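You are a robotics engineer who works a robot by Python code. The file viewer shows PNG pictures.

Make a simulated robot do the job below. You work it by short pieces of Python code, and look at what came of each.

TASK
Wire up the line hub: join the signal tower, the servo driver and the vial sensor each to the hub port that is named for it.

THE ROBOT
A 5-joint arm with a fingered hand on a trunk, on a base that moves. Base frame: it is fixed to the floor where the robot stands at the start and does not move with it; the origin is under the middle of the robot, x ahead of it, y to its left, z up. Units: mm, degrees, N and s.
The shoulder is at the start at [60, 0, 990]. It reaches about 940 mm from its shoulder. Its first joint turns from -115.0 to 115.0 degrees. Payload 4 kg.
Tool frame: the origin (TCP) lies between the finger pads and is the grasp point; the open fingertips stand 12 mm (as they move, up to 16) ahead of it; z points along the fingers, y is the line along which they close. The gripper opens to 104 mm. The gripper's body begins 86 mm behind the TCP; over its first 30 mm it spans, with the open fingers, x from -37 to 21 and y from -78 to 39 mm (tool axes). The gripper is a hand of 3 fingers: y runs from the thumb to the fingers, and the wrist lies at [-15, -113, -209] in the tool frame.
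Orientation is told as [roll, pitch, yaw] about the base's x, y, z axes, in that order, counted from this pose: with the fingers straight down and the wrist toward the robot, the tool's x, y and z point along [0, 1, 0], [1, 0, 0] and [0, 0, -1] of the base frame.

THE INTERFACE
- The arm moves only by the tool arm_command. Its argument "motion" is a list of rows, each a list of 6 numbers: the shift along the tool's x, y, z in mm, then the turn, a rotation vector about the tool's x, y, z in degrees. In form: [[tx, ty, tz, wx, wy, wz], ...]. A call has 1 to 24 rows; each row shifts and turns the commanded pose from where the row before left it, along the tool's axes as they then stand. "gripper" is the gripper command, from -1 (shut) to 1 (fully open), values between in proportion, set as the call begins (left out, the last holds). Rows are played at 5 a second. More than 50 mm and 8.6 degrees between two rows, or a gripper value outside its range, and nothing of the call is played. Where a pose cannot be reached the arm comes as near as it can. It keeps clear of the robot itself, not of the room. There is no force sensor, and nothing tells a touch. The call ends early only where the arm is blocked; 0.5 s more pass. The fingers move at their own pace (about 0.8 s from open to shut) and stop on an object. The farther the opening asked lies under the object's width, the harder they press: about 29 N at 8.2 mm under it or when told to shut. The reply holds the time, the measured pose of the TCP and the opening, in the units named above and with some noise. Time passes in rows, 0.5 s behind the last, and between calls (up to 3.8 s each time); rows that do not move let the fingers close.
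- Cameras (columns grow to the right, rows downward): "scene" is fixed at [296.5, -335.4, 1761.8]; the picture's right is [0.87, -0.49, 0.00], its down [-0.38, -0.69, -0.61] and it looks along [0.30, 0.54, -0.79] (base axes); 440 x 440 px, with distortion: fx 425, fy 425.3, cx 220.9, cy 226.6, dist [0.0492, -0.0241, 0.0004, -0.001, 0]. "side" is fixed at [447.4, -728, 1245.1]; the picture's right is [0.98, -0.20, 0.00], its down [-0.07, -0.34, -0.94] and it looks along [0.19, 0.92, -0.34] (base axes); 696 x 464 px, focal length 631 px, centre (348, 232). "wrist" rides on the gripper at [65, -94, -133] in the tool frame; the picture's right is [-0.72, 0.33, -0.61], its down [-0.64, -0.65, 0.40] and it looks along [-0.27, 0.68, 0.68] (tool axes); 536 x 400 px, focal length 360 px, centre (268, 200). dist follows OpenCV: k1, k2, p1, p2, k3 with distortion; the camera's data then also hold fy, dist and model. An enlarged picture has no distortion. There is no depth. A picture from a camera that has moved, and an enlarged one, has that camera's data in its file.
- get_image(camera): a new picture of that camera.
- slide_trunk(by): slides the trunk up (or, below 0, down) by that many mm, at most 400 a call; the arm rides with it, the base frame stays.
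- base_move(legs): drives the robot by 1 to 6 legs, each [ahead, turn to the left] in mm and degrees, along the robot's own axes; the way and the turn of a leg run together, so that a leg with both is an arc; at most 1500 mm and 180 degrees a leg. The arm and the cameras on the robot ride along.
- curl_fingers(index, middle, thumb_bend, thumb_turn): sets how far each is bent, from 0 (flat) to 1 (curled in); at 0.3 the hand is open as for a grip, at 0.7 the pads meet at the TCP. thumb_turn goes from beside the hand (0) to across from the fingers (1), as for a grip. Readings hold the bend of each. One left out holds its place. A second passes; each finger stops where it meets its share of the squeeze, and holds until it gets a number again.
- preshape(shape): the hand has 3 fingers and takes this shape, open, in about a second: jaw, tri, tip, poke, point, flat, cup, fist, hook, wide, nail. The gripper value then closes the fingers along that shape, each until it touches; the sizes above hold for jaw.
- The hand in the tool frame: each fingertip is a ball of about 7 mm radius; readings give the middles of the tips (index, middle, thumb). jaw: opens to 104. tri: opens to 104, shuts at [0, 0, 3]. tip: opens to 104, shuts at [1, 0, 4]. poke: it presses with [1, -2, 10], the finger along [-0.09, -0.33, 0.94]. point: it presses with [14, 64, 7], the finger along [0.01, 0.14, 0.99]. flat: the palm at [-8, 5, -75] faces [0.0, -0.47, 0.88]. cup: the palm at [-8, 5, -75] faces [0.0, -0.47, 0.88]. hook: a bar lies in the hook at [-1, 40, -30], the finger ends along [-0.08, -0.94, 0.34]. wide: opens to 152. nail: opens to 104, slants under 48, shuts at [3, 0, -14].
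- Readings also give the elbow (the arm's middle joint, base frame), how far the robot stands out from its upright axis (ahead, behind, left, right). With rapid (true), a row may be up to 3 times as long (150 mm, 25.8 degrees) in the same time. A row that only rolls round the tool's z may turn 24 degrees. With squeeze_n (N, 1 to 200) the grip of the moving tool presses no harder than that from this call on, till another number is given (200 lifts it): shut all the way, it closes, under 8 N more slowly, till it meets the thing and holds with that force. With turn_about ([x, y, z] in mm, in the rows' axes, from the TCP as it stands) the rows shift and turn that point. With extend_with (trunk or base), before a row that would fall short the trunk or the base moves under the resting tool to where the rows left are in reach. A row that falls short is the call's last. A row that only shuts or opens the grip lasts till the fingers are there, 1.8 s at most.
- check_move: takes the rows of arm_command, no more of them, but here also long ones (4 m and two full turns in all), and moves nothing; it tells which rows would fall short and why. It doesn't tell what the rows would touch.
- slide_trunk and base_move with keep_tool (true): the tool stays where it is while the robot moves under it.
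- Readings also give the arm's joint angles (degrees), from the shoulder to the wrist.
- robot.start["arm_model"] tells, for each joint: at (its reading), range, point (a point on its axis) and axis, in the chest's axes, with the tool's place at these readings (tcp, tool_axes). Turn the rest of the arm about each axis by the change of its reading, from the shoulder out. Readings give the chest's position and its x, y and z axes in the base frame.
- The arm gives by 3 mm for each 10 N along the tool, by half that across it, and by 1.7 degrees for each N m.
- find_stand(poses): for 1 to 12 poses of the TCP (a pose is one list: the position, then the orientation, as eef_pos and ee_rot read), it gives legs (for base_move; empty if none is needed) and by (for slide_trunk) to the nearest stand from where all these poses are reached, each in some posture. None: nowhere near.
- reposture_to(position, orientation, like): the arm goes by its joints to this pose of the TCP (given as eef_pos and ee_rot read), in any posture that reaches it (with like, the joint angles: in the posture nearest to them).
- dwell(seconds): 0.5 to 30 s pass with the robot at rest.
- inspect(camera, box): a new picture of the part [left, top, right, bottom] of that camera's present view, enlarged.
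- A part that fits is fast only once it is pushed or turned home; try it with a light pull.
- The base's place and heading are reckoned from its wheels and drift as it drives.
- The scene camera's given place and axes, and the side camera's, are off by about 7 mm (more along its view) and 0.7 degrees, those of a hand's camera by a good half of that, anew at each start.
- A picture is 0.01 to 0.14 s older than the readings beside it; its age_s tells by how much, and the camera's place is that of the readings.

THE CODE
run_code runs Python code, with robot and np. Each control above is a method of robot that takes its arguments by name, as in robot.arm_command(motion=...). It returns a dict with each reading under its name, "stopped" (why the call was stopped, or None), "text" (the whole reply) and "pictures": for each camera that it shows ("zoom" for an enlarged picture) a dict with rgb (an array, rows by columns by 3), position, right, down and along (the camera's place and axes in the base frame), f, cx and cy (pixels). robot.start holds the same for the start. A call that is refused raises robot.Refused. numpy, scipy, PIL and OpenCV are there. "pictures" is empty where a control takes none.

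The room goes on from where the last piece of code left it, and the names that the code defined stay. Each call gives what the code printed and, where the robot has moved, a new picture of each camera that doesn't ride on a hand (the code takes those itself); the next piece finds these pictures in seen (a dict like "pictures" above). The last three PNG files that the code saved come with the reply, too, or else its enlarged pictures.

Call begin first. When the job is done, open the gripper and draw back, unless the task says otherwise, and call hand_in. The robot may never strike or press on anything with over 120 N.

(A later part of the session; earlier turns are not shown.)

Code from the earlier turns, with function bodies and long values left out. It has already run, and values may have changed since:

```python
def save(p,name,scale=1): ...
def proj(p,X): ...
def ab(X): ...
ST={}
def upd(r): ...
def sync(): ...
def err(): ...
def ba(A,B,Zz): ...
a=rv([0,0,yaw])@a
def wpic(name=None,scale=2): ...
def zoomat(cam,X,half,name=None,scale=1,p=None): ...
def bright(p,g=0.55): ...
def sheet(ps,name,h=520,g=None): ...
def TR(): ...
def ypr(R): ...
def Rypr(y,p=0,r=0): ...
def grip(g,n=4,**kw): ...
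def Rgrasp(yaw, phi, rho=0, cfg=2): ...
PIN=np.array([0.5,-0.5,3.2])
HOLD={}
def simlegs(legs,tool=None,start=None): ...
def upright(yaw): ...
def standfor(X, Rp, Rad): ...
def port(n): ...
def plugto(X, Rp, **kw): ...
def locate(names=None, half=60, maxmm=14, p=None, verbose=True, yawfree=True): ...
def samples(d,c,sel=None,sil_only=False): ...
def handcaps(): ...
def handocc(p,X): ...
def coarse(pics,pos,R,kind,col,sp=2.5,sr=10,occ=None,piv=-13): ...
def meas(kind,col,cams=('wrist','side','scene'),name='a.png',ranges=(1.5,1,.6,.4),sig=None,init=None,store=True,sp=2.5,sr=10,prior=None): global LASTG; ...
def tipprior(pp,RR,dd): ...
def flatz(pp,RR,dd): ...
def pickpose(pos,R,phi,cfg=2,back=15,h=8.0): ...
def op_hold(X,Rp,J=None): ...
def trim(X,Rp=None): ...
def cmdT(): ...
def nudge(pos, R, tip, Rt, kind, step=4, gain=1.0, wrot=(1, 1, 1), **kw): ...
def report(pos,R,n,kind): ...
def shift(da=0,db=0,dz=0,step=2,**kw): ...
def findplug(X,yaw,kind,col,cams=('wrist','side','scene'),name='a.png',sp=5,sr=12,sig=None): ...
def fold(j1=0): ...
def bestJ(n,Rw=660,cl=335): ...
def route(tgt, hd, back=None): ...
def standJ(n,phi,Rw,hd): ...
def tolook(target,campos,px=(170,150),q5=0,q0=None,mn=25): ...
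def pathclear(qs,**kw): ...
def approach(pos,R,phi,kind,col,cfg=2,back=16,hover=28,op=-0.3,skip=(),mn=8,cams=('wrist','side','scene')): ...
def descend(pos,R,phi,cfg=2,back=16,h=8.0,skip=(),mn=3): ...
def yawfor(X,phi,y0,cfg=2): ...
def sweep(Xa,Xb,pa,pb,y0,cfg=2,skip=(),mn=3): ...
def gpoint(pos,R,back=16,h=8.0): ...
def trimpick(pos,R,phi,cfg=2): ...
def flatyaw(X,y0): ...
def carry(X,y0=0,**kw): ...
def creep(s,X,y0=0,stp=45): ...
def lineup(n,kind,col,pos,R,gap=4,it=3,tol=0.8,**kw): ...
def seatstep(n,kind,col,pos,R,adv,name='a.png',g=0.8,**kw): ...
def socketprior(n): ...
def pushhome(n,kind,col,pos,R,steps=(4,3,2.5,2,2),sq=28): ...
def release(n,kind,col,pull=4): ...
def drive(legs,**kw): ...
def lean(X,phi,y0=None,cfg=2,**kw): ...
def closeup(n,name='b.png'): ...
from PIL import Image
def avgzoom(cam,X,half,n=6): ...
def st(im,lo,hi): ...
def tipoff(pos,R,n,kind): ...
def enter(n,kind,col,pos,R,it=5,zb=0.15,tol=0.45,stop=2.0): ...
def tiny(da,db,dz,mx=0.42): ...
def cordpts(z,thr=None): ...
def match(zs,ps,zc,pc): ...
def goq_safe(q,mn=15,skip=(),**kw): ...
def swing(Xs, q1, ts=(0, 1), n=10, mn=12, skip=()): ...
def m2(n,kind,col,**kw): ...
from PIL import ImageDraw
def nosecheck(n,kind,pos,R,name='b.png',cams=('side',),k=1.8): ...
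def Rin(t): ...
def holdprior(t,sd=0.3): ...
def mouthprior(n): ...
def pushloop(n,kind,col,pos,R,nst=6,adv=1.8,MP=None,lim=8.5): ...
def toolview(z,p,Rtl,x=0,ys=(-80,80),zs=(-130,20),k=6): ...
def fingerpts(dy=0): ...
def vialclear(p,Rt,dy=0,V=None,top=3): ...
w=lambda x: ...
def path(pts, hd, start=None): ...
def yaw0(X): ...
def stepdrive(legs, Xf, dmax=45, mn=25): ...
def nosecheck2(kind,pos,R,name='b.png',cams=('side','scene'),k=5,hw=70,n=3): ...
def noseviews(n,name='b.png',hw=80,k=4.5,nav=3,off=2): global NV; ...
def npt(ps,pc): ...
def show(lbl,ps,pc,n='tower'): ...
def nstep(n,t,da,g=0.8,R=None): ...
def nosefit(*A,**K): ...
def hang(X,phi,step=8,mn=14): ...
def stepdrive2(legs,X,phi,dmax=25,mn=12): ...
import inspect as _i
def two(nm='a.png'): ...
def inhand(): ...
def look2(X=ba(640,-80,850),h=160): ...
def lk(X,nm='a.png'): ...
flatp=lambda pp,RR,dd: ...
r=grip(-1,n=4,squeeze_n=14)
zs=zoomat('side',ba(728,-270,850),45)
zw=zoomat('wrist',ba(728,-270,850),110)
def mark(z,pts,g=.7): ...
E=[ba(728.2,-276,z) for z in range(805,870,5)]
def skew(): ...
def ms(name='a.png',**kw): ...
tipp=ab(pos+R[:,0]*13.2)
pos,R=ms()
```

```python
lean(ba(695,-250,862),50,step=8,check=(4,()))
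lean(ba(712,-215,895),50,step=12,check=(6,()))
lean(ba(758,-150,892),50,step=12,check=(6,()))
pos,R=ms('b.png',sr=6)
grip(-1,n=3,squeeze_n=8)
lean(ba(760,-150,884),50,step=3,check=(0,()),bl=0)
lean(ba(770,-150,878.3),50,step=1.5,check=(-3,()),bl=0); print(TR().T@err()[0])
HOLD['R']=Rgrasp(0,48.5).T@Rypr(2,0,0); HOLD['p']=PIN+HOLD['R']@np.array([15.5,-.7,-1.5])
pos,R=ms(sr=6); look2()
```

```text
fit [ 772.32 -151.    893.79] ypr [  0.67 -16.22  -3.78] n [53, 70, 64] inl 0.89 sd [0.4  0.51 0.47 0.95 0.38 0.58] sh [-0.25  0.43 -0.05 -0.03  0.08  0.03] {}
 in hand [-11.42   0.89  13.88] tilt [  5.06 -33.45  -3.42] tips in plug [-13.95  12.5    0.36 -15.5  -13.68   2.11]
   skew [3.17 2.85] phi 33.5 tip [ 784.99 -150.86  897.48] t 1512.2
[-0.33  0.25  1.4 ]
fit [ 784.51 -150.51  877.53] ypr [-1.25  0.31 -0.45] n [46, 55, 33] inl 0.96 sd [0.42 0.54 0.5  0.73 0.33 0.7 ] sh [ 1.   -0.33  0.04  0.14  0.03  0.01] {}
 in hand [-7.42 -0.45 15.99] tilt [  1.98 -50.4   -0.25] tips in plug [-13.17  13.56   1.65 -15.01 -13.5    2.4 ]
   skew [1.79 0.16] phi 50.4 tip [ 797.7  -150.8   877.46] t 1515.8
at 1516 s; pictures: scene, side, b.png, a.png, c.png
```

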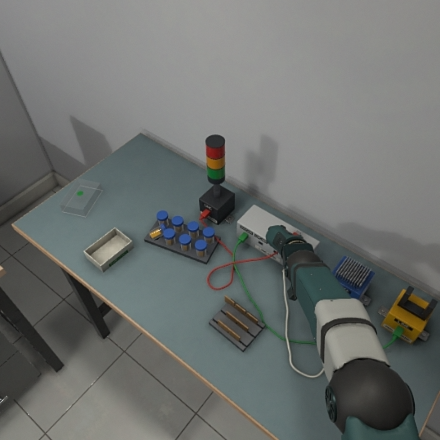

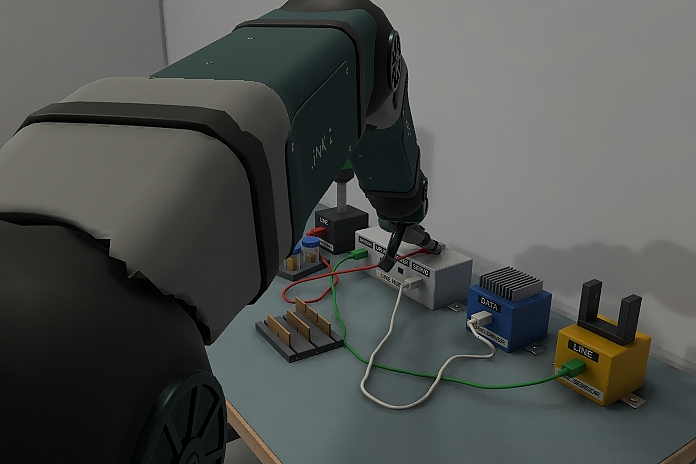

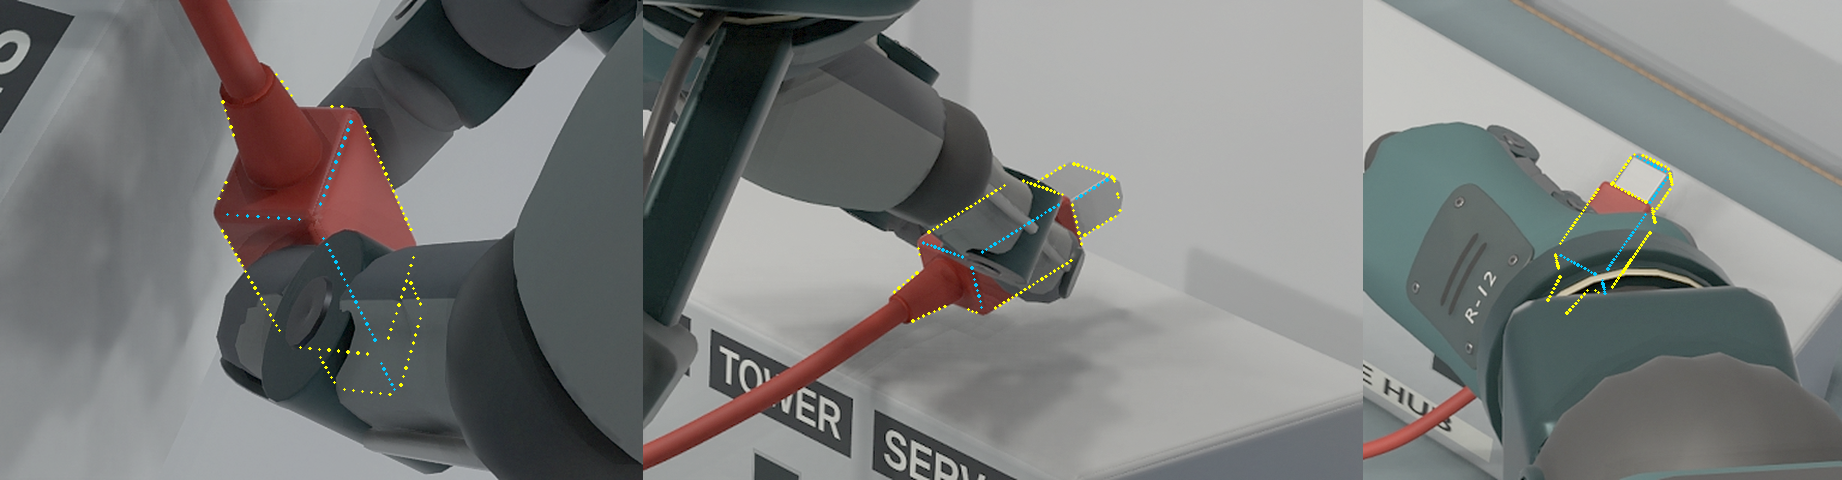

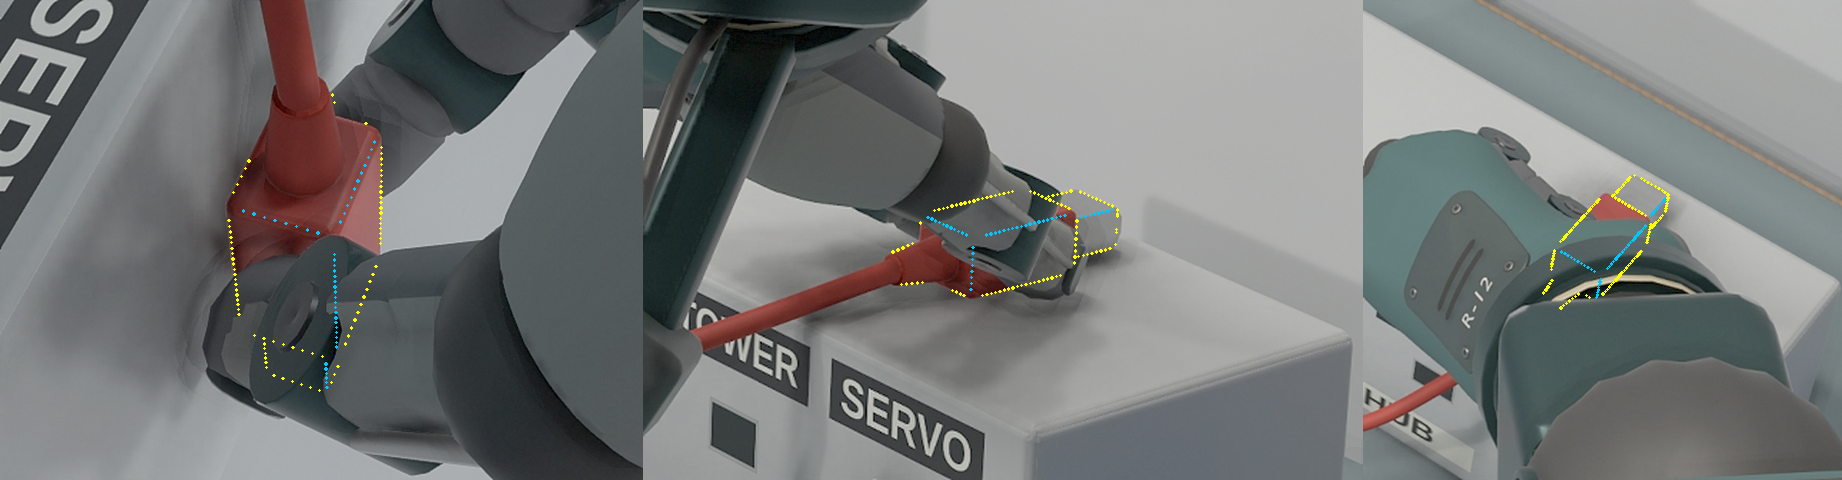

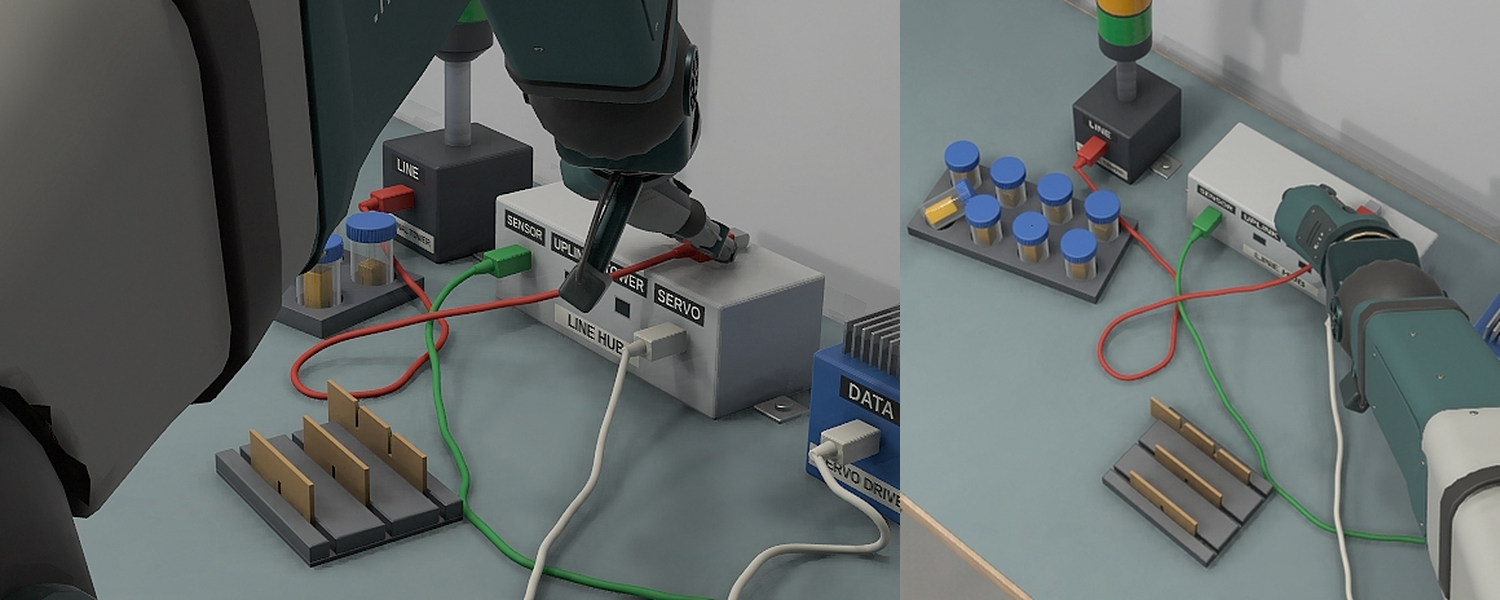

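```python
grip(-1,n=3,squeeze_n=15)
P=port('TOWER'); n_='TOWER'
shift(0,0,7,step=4)
carry(ba(706,-129,886),0,step=12,check=(2,()))
y=carry(P-a*21,0,step=10,check=(4,())); print(y,ST['q'])
locate()
pos,R=ms('b.png'); report(pos,R,n_,'L'); print('op',op_hold(P-a*13,Rypr(0,-1,0)))
pos,R=ms(); report(pos,R,n_,'L'); look2()
```

```text
3.6953535860606017 [-36.5  68.4  68.9 -16.6 -63.4]
no landmarks
fit [ 707.39 -128.32  842.4 ] ypr [ 1.9  -3.88 -1.5 ] n [52, 57, 81] inl 0.87 sd [0.38 0.53 0.51 0.78 0.34 0.59] sh [ 0.54 -0.59 -0.1   0.19  0.   -0.21] {}
 in hand [-7.75 -1.87 15.45] tilt [  1.61 -46.4   -2.17] tips in plug [-13.11  14.54   1.89 -14.22 -12.59   2.5 ]
   skew [0.04 1.5 ] phi 46.4 tip [ 720.56 -127.88  843.29] t 1520.6
  tip-port (a,b,z) [-7.64 -0.57  2.16]  face gap 20.8 ypr [ 1.9  -3.88 -1.5 ]
op 0.5067967636052664
fit [ 707.37 -128.34  842.42] ypr [ 1.75 -3.97 -1.48] n [51, 57, 81] inl 0.87 sd [0.38 0.53 0.51 0.79 0.35 0.61] sh [ 0.56 -0.57 -0.09  0.18 -0.01 -0.2 ] {}
 in hand [-7.75 -1.9  15.41] tilt [  1.45 -46.32  -2.16] tips in plug [-13.12  14.53   1.89 -14.16 -12.6    2.5 ]
   skew [-0.11  1.49] phi 46.3 tip [ 720.53 -127.94  843.33] t 1520.6
  tip-port (a,b,z) [-7.67 -0.63  2.2 ]  face gap 20.8 ypr [ 1.75 -3.97 -1.48]
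at 1521 s; pictures: scene, side, b.png, a.png, c.png
```

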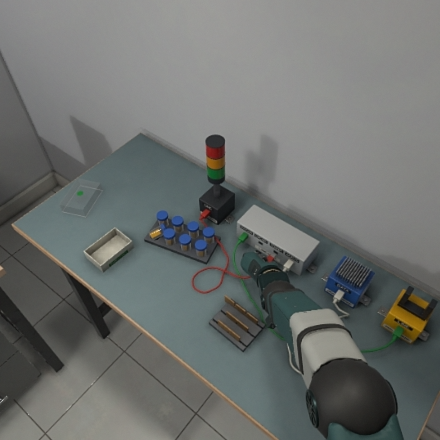

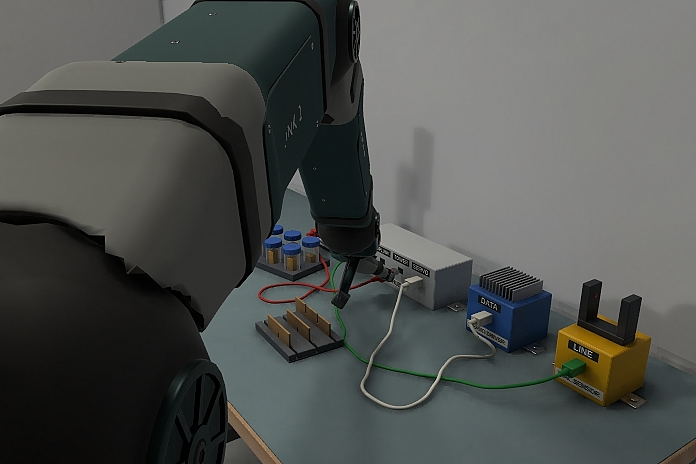

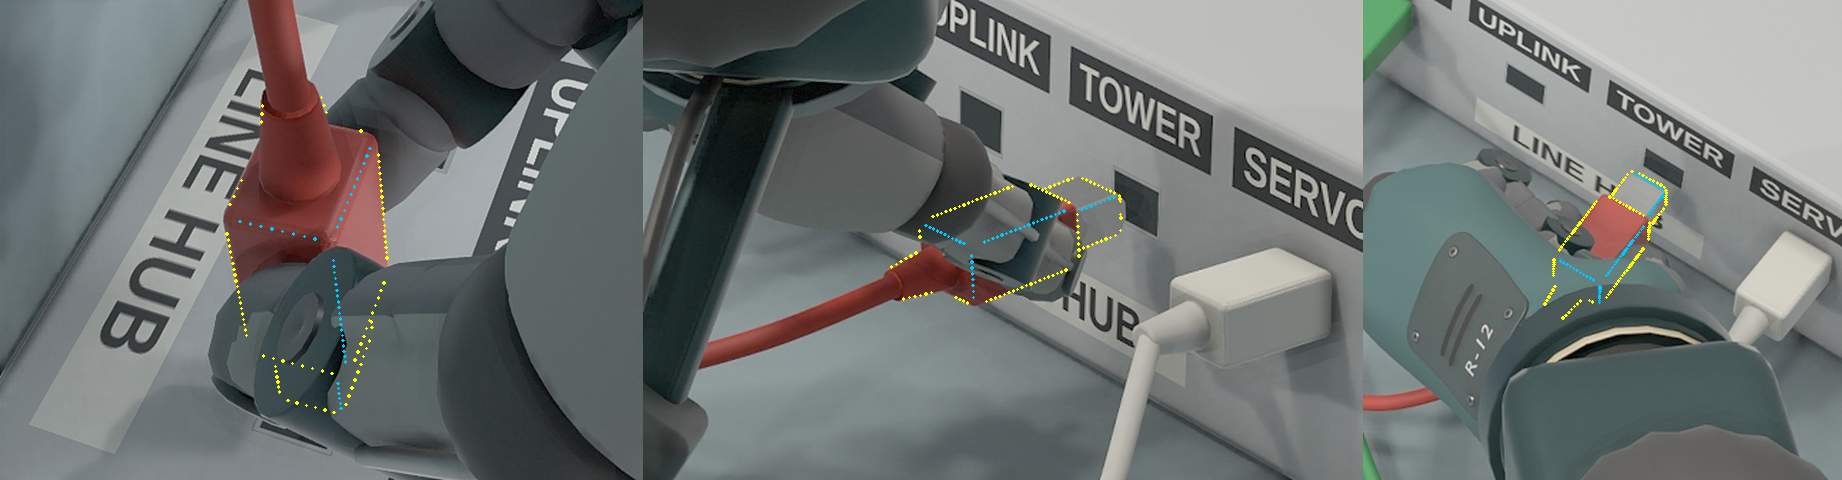

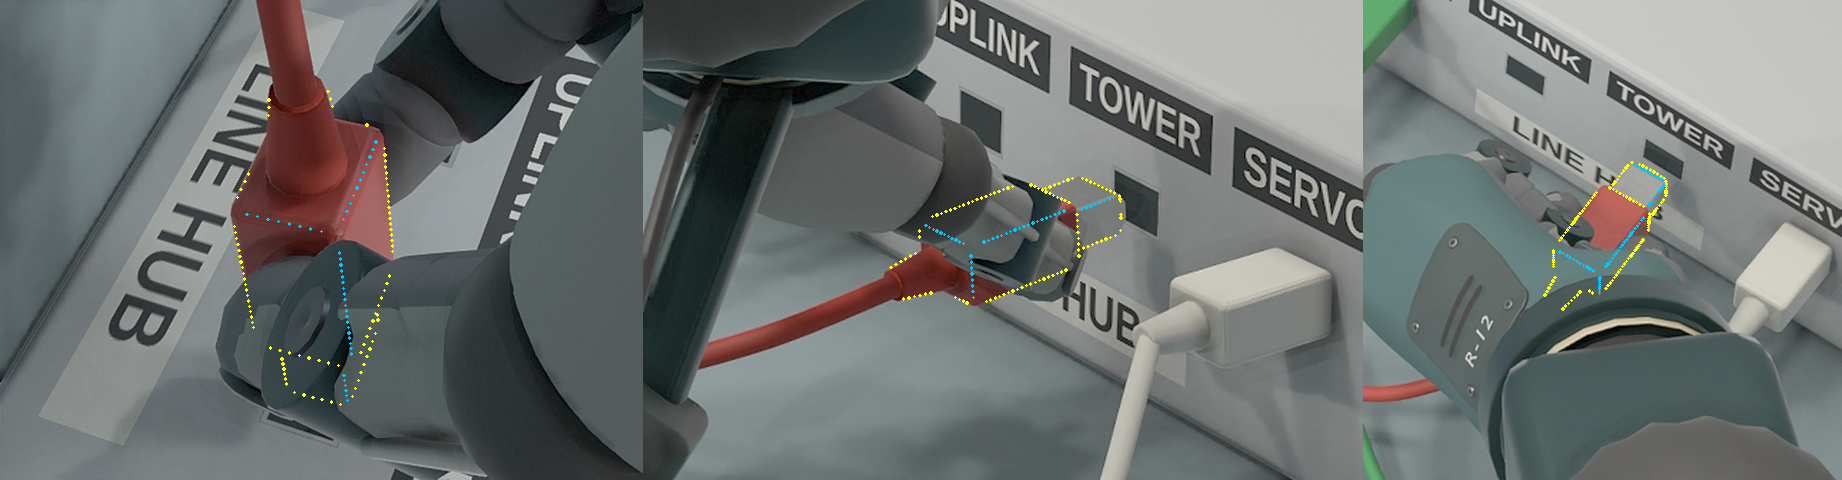

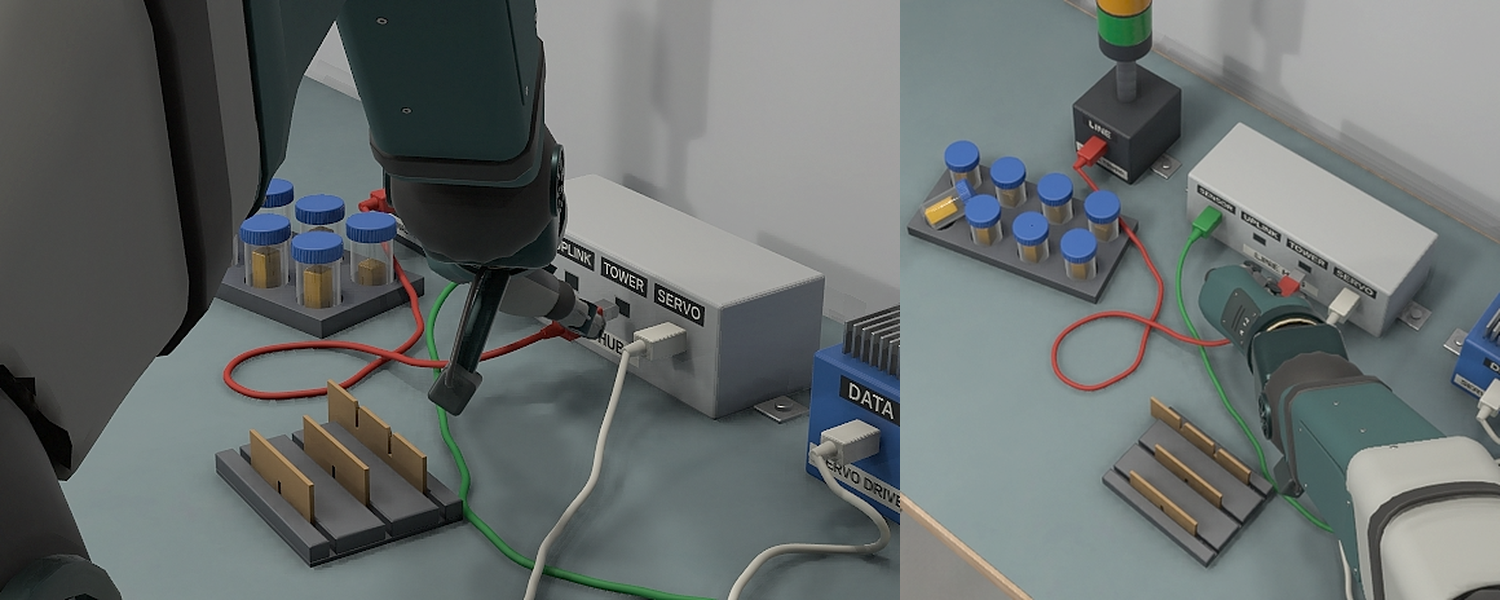

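```python
Rp=Rypr(0,-1.5,0)
e=plugto(P-a*2.5-Rp[:,0]*13.2,Rp,step=3,astep=1.5,bl=0,hold=2); print(e)
pos,R=ms('b.png'); report(pos,R,n_,'L')
t=tipoff(pos,R,n_,'L'); shift(-1.5-t[0],-t[1],-t[2],step=1.5)
pos,R=ms(sr=2,sp=1); report(pos,R,n_,'L')
```

```text
[-0.05 -0.11 -0.18]
fit [ 712.27 -127.26  841.32] ypr [-0.04 -2.08  0.41] n [51, 58, 73] inl 0.88 sd [0.38 0.54 0.51 0.87 0.37 0.64] sh [ 0.17 -1.1  -0.05  0.06  0.1  -0.13] {}
 in hand [-8.66 -1.57 15.52] tilt [  0.78 -45.91  -1.3 ] tips in plug [-13.83  14.22   1.24 -14.84 -12.9    2.14]
   skew [-0.15  0.9 ] phi 45.9 tip [ 725.46 -127.27  841.8 ] t 1521.6
  tip-port (a,b,z) [-2.74  0.05  0.67]  face gap 15.9 ypr [-0.04 -2.08  0.41]
fit [ 713.55 -127.18  840.5 ] ypr [-0.52 -2.21  0.74] n [50, 59, 69] inl 0.89 sd [0.39 0.54 0.52 0.9  0.39 0.67] sh [ 0.86  0.62 -0.12  0.19  0.01 -0.06] {}
 in hand [-8.38 -1.07 14.8 ] tilt [  0.05 -45.79  -0.68] tips in plug [-13.19  13.66   0.87 -14.06 -13.46   1.97]
   skew [-0.43  0.47] phi 45.8 tip [ 726.74 -127.3   841.01] t 1522.1
  tip-port (a,b,z) [-1.46  0.01 -0.12]  face gap 14.6 ypr [-0.52 -2.21  0.74]
at 1522 s; pictures: scene, side, b.png, a.png
```

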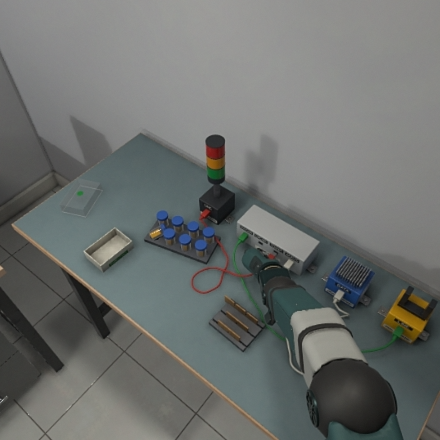

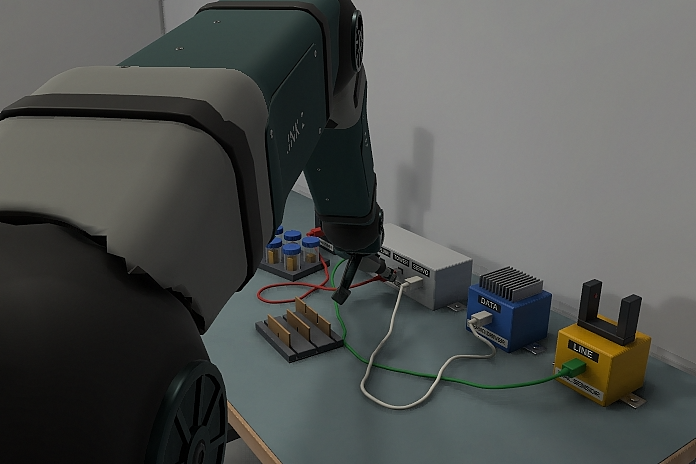

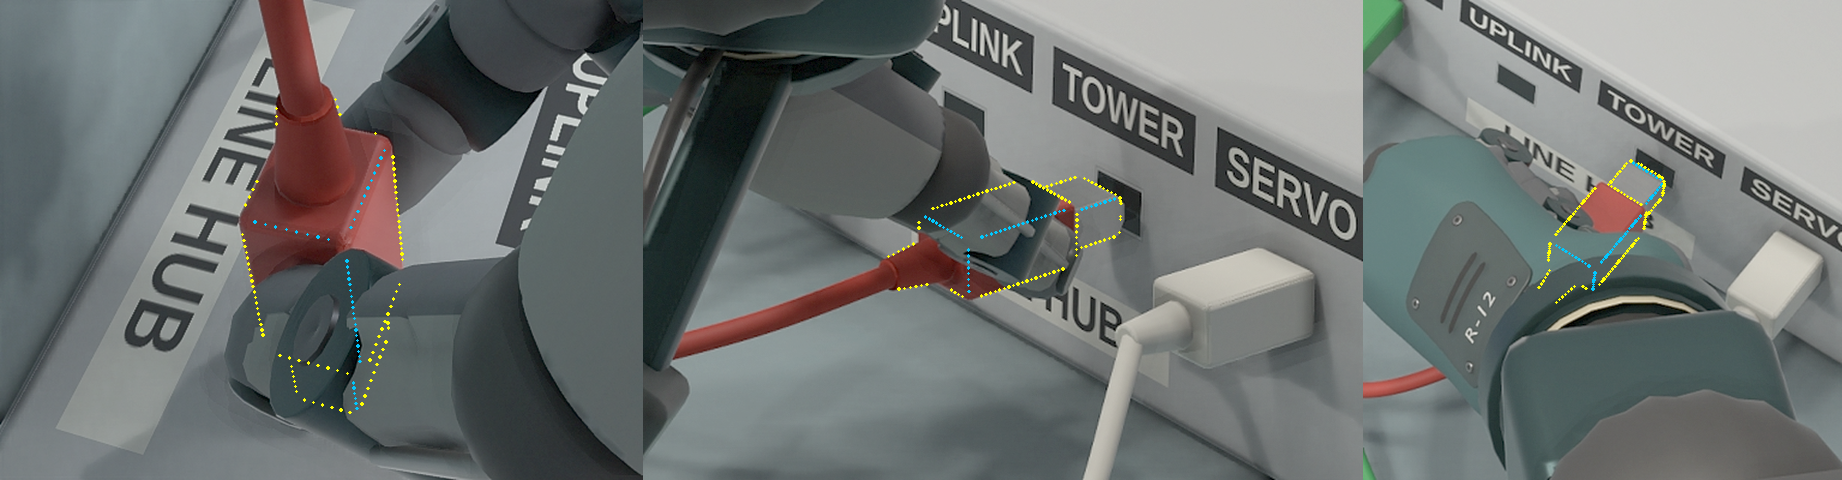

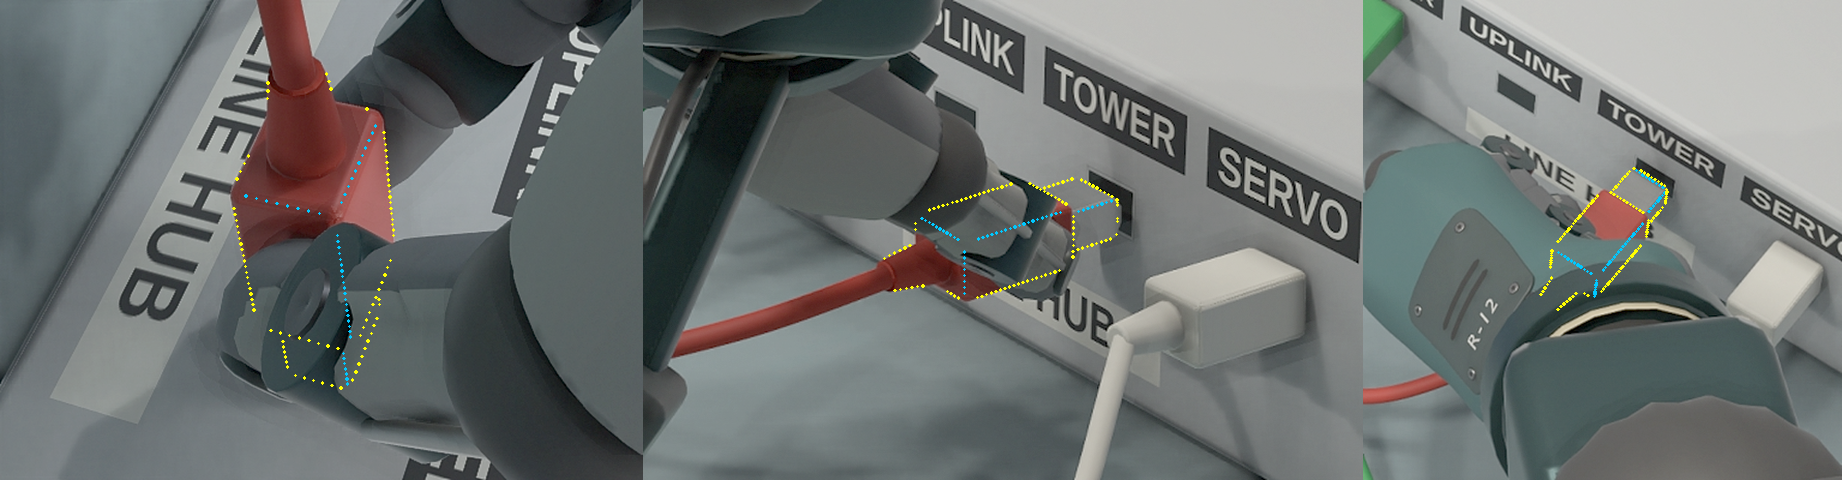

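```python
for i in range(3):
    t=tipoff(pos,R,n_,'L')
    shift(1.7,np.clip(-t[1]*.7,-.6,.6),np.clip(-t[2]*.7,-.6,.6)+(0.3 if i else 0),step=2)
    pos,R=ms(sr=2,sp=1.2); report(pos,R,n_,'L'); print('  err',TR().T@err()[0])
    if abs(ypr(R)[1])>5 or abs(ypr(R)[0])>4: break
save(zoomat('side',P,16),'b.png',1)
```

```text
fit [ 716.03 -126.49  840.36] ypr [-1.33 -2.42  0.19] n [46, 58, 74] inl 0.89 sd [0.39 0.53 0.52 0.88 0.39 0.69] sh [ 0.35  0.38 -0.19  0.11  0.06 -0.09] {}
 in hand [-9.18 -1.5  15.5 ] tilt [ -0.06 -45.66  -1.52] tips in plug [-14.42  13.9    0.95 -14.95 -13.24   1.78]
   skew [-1.14  1.06] phi 45.7 tip [ 729.21 -126.79  840.91] t 1522.6
  tip-port (a,b,z) [ 1.01  0.52 -0.22]  face gap 12.2 ypr [-1.33 -2.42  0.19]
  err [-0.44  0.51 -0.9 ]
fit [ 717.56 -126.47  840.48] ypr [-0.81 -0.47  0.68] n [51, 63, 68] inl 0.95 sd [0.38 0.53 0.51 0.83 0.33 0.62] sh [ 0.15 -0.64 -0.16  0.13 -0.   -0.26] {}
 in hand [-7.84 -2.32 15.73] tilt [  0.01 -47.63  -0.78] tips in plug [-13.57  14.87   1.5  -14.43 -12.25   2.54]
   skew [-0.56  0.52] phi 47.6 tip [ 730.76 -126.66  840.59] t 1523.2
  tip-port (a,b,z) [ 2.56  0.66 -0.54]  face gap 10.6 ypr [-0.81 -0.47  0.68]
  err [0.16 1.67 0.  ]
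fit [ 717.49 -126.8   841.37] ypr [0.68 2.43 0.63] n [45, 53, 56] inl 0.91 sd [0.39 0.54 0.51 0.74 0.32 0.6 ] sh [-1.15  0.35 -0.07 -0.14 -0.1  -0.07] {}
 in hand [-7.03 -1.11 14.43] tilt [  1.48 -50.54  -0.8 ] tips in plug [-11.74  13.99   0.6  -13.34 -13.1    1.59]
   skew [0.87 0.51] phi 50.5 tip [ 730.68 -126.65  840.81] t 1523.7
  tip-port (a,b,z) [ 2.48  0.67 -0.32]  face gap 10.7 ypr [0.68 2.43 0.63]
  err [-0.18  0.62 -0.1 ]
at 1524 s; pictures: scene, side, a.png, b.png
```

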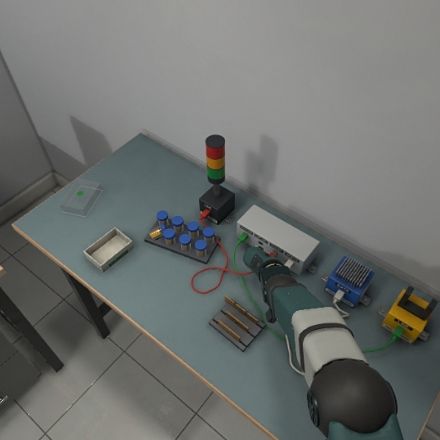

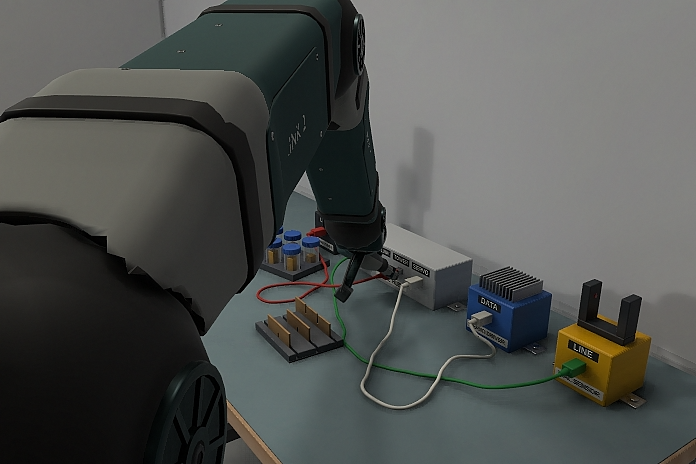

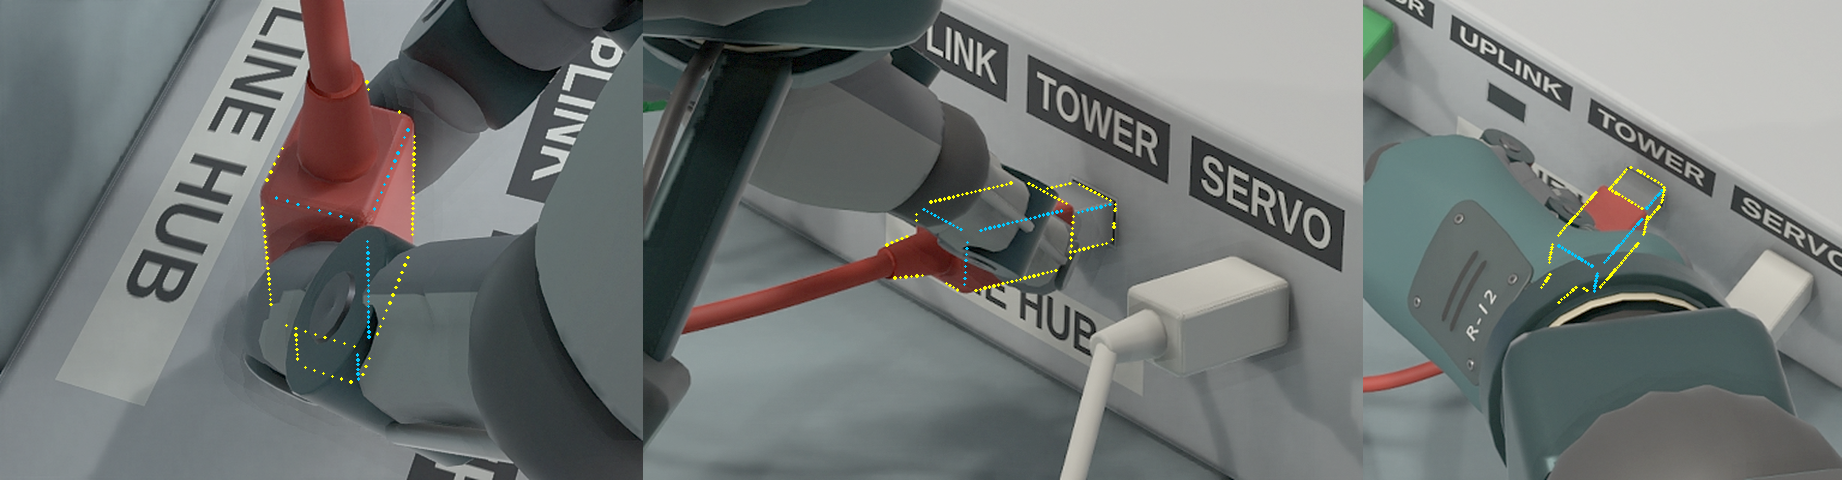

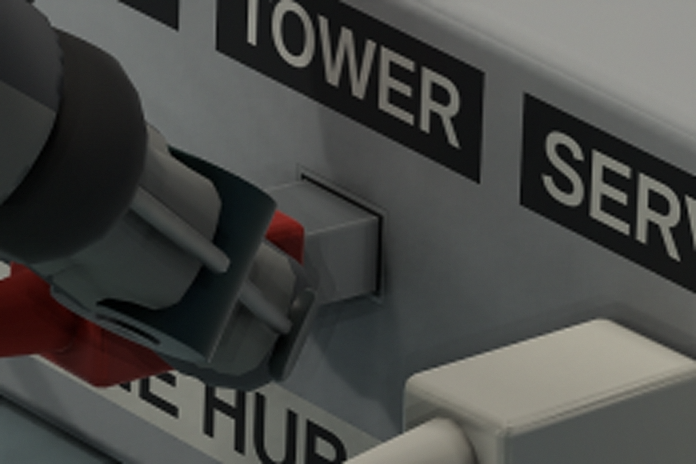

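```python
shift(-4.5,0,0,step=2)
pos,R=ms(sr=2,sp=1.5); report(pos,R,n_,'L'); print('op',op_hold(P-a*13,Rypr(0,-0.5,0)))
Rp=Rypr(0,-0.5,0); sync()
e=plugto(P-a*1.0-Rp[:,0]*13.2+ba(0,-0.1,0.25),Rp,step=1.5,astep=1,bl=0,hold=2); print(e)
pos,R=ms(sr=2,sp=1.5); report(pos,R,n_,'L')
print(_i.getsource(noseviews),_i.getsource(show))
```

```text
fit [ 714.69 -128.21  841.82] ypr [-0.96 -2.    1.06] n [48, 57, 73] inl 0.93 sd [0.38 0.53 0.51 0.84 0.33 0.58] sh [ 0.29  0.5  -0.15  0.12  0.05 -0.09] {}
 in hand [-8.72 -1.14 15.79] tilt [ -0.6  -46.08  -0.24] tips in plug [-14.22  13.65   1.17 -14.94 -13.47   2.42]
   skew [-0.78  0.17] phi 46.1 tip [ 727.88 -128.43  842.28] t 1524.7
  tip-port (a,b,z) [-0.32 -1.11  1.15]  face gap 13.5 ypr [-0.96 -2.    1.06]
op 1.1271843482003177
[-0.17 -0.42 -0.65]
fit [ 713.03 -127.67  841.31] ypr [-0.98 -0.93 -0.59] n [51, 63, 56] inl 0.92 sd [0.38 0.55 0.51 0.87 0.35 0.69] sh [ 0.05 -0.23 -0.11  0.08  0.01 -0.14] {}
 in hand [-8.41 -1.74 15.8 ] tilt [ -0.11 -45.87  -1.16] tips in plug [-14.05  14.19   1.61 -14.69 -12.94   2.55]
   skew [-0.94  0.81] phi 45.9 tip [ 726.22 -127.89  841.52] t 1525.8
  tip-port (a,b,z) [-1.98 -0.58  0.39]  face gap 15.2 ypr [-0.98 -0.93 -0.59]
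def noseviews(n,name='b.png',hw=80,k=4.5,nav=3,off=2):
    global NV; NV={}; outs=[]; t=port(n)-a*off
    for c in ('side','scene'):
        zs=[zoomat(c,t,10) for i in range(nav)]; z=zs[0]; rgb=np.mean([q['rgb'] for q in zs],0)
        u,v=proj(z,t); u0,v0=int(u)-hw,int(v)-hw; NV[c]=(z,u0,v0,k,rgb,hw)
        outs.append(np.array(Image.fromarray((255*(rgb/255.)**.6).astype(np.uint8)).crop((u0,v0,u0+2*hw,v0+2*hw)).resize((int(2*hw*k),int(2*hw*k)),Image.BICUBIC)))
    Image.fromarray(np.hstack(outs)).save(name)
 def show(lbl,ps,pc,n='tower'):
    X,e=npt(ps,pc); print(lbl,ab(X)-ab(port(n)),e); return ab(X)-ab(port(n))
at 1526 s; pictures: scene, side, a.png
```

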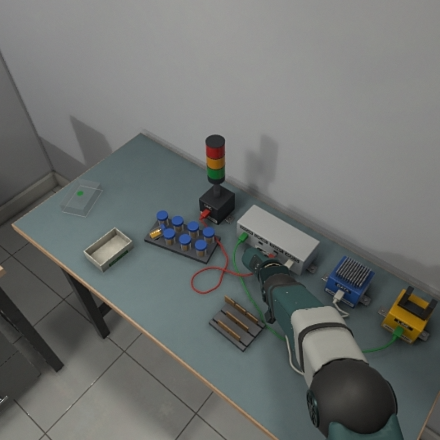

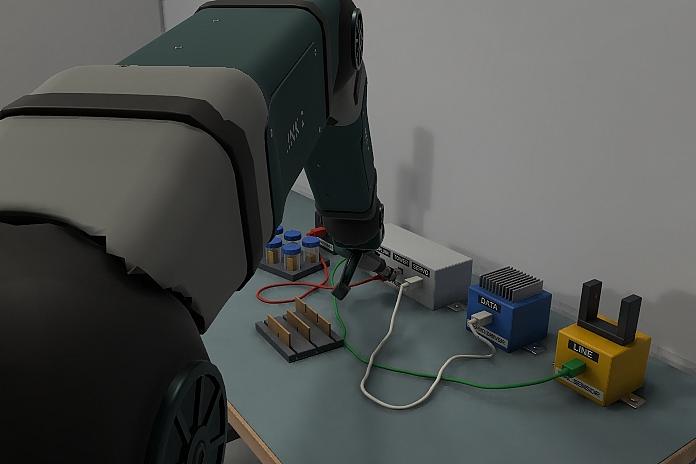

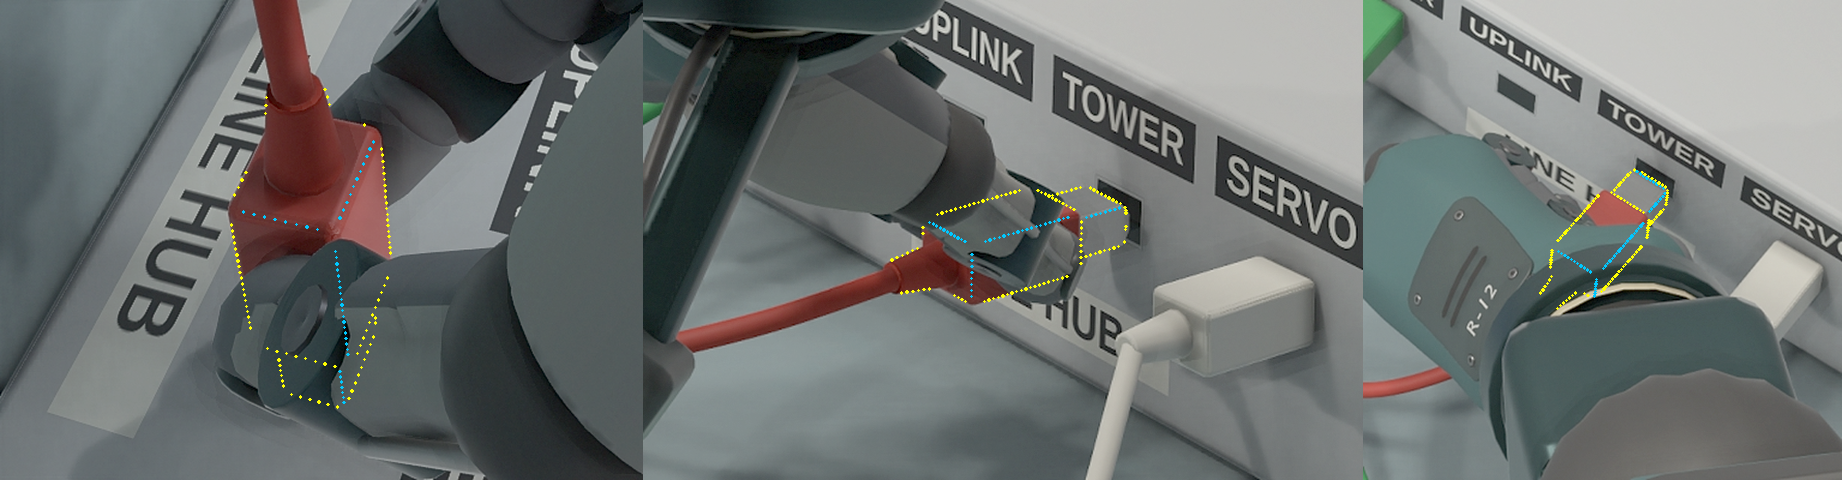

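```python
for i in range(4):
    t=tipoff(pos,R,n_,'L')
    shift(1.5 if i else 2.0,np.clip(-(t[1]+.1)*.8,-.6,.6),np.clip(-(t[2]-.15)*.8,-.6,.6),step=2.5)
    pos,R=ms(sr=2,sp=1.2); report(pos,R,n_,'L'); print('  err',TR().T@err()[0])
    t2=tipoff(pos,R,n_,'L')
    if abs(ypr(R)[1])>3 or abs(ypr(R)[0])>4 or t2[0]>3.1: break
save(zoomat('side',P,16),'b.png',1)
```

```text
fit [ 714.38 -126.4   840.61] ypr [-1.28 -1.07 -0.3 ] n [47, 61, 54] inl 0.93 sd [0.39 0.55 0.52 0.94 0.39 0.74] sh [ 0.09 -0.87 -0.11  0.15 -0.07 -0.32] {}
 in hand [-9.17 -2.74 15.87] tilt [ -0.71 -45.74  -0.74] tips in plug [-14.73  15.12   1.08 -15.22 -12.01   2.17]
   skew [-1.24  0.52] phi 45.7 tip [ 727.57 -126.69  840.86] t 1526.3
  tip-port (a,b,z) [-0.63  0.62 -0.27]  face gap 13.8 ypr [-1.28 -1.07 -0.3 ]
  err [-1.95  2.33 -0.7 ]
fit [ 716.27 -127.58  840.35] ypr [-1.23 -0.98 -0.14] n [47, 62, 58] inl 0.93 sd [0.38 0.54 0.52 0.91 0.34 0.66] sh [-0.62  0.09 -0.2   0.08 -0.12 -0.33] {}
 in hand [-8.96 -2.53 15.83] tilt [ -0.62 -46.02  -0.52] tips in plug [-14.49  14.97   1.1  -15.1  -12.15   2.25]
   skew [-0.99  0.36] phi 46.0 tip [ 729.46 -127.87  840.57] t 1526.8
  tip-port (a,b,z) [ 1.26 -0.55 -0.56]  face gap 11.9 ypr [-1.23 -0.98 -0.14]
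  err [-1.44  1.47 -1.2 ]
fit [ 717.36 -126.54  840.87] ypr [-1.12  1.1  -0.62] n [47, 61, 53] inl 0.94 sd [0.38 0.53 0.51 0.76 0.31 0.64] sh [ 0.39 -0.68 -0.06  0.16  0.02 -0.2 ] {}
 in hand [-8.3  -1.85 15.83] tilt [  0.01 -48.1   -1.2 ] tips in plug [-14.04  14.32   1.17 -14.75 -12.81   2.08]
   skew [-0.89  0.8 ] phi 48.1 tip [ 730.55 -126.8   840.61] t 1527.4
  tip-port (a,b,z) [ 2.35  0.52 -0.52]  face gap 10.8 ypr [-1.12  1.1  -0.62]
  err [-1.35  1.43 -0.8 ]
fit [ 717.59 -126.89  841.2 ] ypr [ 1.41  3.67 -0.02] n [46, 58, 42] inl 0.90 sd [0.39 0.55 0.52 0.74 0.32 0.64] sh [ 0.37  0.16 -0.07  0.14 -0.11 -0.16] {}
 in hand [-7.2  -1.2  15.64] tilt [  2.13 -50.66  -0.52] tips in plug [-12.57  14.28   1.16 -14.58 -12.78   2.23]
   skew [1.73 0.33] phi 50.7 tip [ 730.76 -126.57  840.36] t 1527.9
  tip-port (a,b,z) [ 2.56  0.75 -0.77]  face gap 10.6 ypr [ 1.41  3.67 -0.02]
  err [-1.77  0.96 -0.3 ]
at 1528 s; pictures: scene, side, a.png, b.png
```

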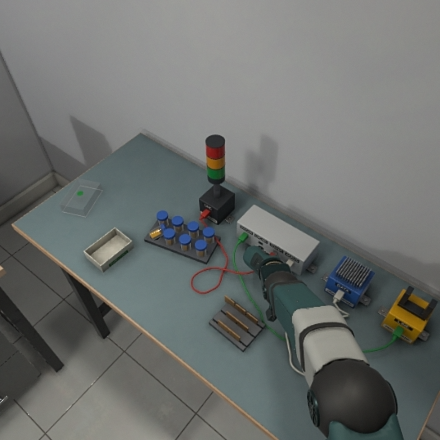

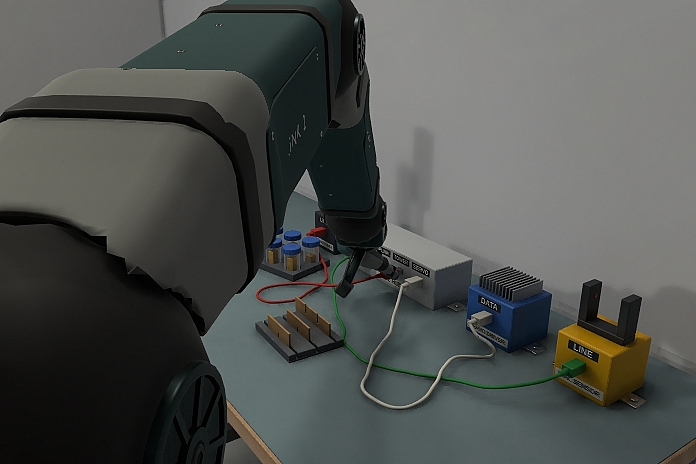

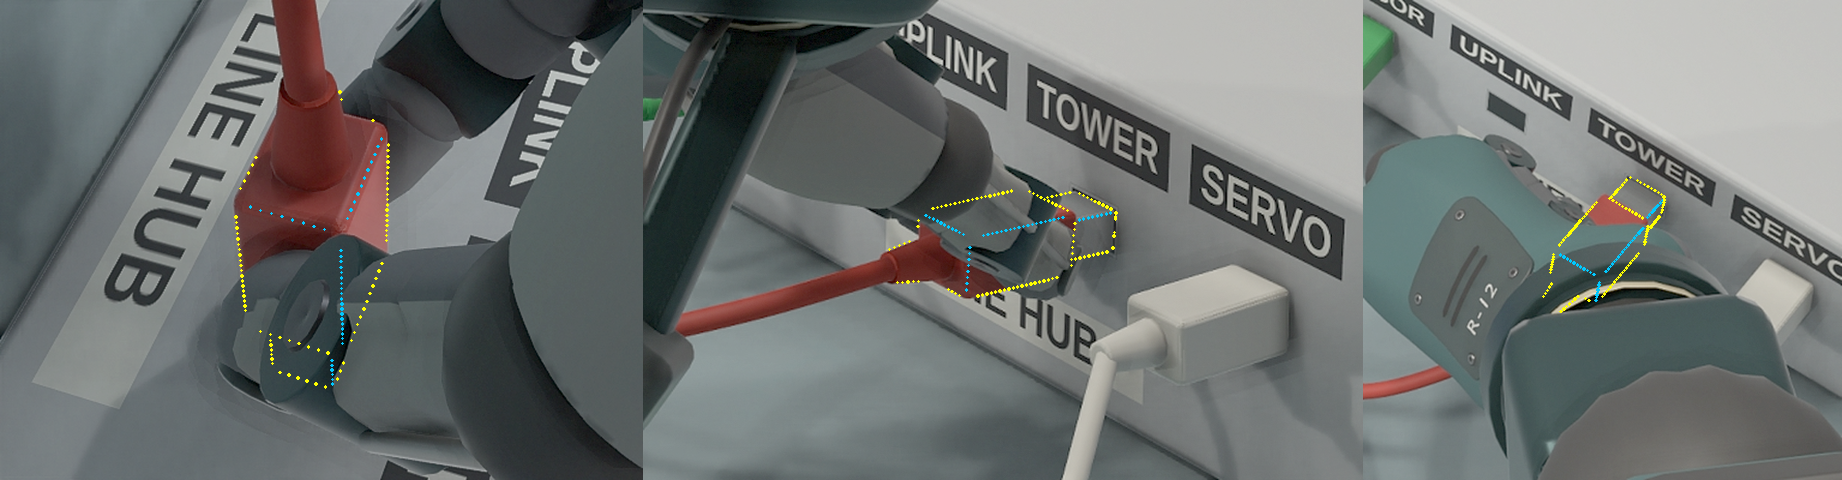

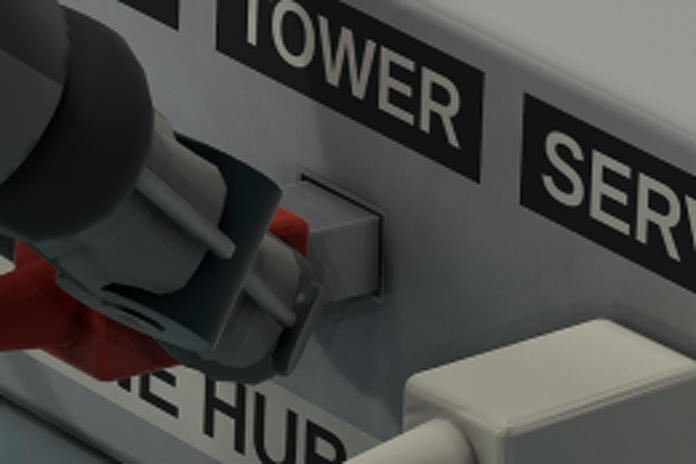

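```python
shift(-4.2,0,0,step=2)
pos,R=ms(sr=2,sp=1.5); report(pos,R,n_,'L')
def aim(tb,tz,da,k=.7,lim=.7):
    global pos,R
    t=tipoff(pos,R,n_,'L')
    shift(da,np.clip(-(t[1]-tb)*k,-lim,lim),np.clip(-(t[2]-tz)*k,-lim,lim),step=3)
    pos,R=meas('L','r',ranges=(1.5,1,.6,.4),prior=tipprior,sr=2,sp=1.2); t=tipoff(pos,R,n_,'L'); print('   >>> tip',t,'ypr',ypr(R),'err',TR().T@err()[0]); return t
t=tipoff(pos,R,n_,'L')
t=aim(-.4,.9,1.0)
t=aim(-.1,.55,1.0)
```

```text
fit [ 715.83 -126.98  843.22] ypr [-1.77 -0.92 -0.61] n [49, 61, 56] inl 0.97 sd [0.39 0.54 0.51 0.86 0.41 0.79] sh [-0.27 -0.58 -0.07  0.04 -0.05 -0.2 ] {}
 in hand [-9.   -2.34 16.17] tilt [ -0.76 -45.99  -1.2 ] tips in plug [-14.92  14.6    1.43 -15.23 -12.53   2.36]
   skew [-1.63  0.83] phi 46.0 tip [ 729.02 -127.39  843.43] t 1528.8
  tip-port (a,b,z) [ 0.82 -0.07  2.3 ]  face gap 12.4 ypr [-1.77 -0.92 -0.61]
fit [ 717.05 -127.13  841.15] ypr [-0.63 -0.25 -0.96] n [51, 65, 47] inl 0.91 sd [0.39 0.55 0.51 0.82 0.33 0.64] sh [-0.29 -1.08 -0.02  0.08 -0.05 -0.27] {}
 in hand [-7.45 -2.17 16.8 ] tilt [  0.74 -46.65  -1.55] tips in plug [-14.01  14.73   2.88 -14.92 -12.4    3.69]
   >>> tip [2.05 0.04 0.08] ypr [-0.63 -0.25 -0.96] err [-0.08  1.88  1.  ]
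fit [ 717.47 -127.26  840.85] ypr [ 0.76  0.87 -0.27] n [48, 56, 55] inl 0.94 sd [0.38 0.54 0.51 0.78 0.32 0.61] sh [-0.01 -0.82  0.05  0.03  0.05 -0.07] {}
 in hand [-8.72 -0.74 15.25] tilt [  1.42 -47.77  -0.57] tips in plug [-13.42  13.67   0.44 -15.02 -13.41   1.55]
   >>> tip [ 2.47  0.23 -0.48] ypr [ 0.76  0.87 -0.27] err [-0.44  0.51 -1.6 ]
at 1530 s; pictures: scene, side, a.png
```

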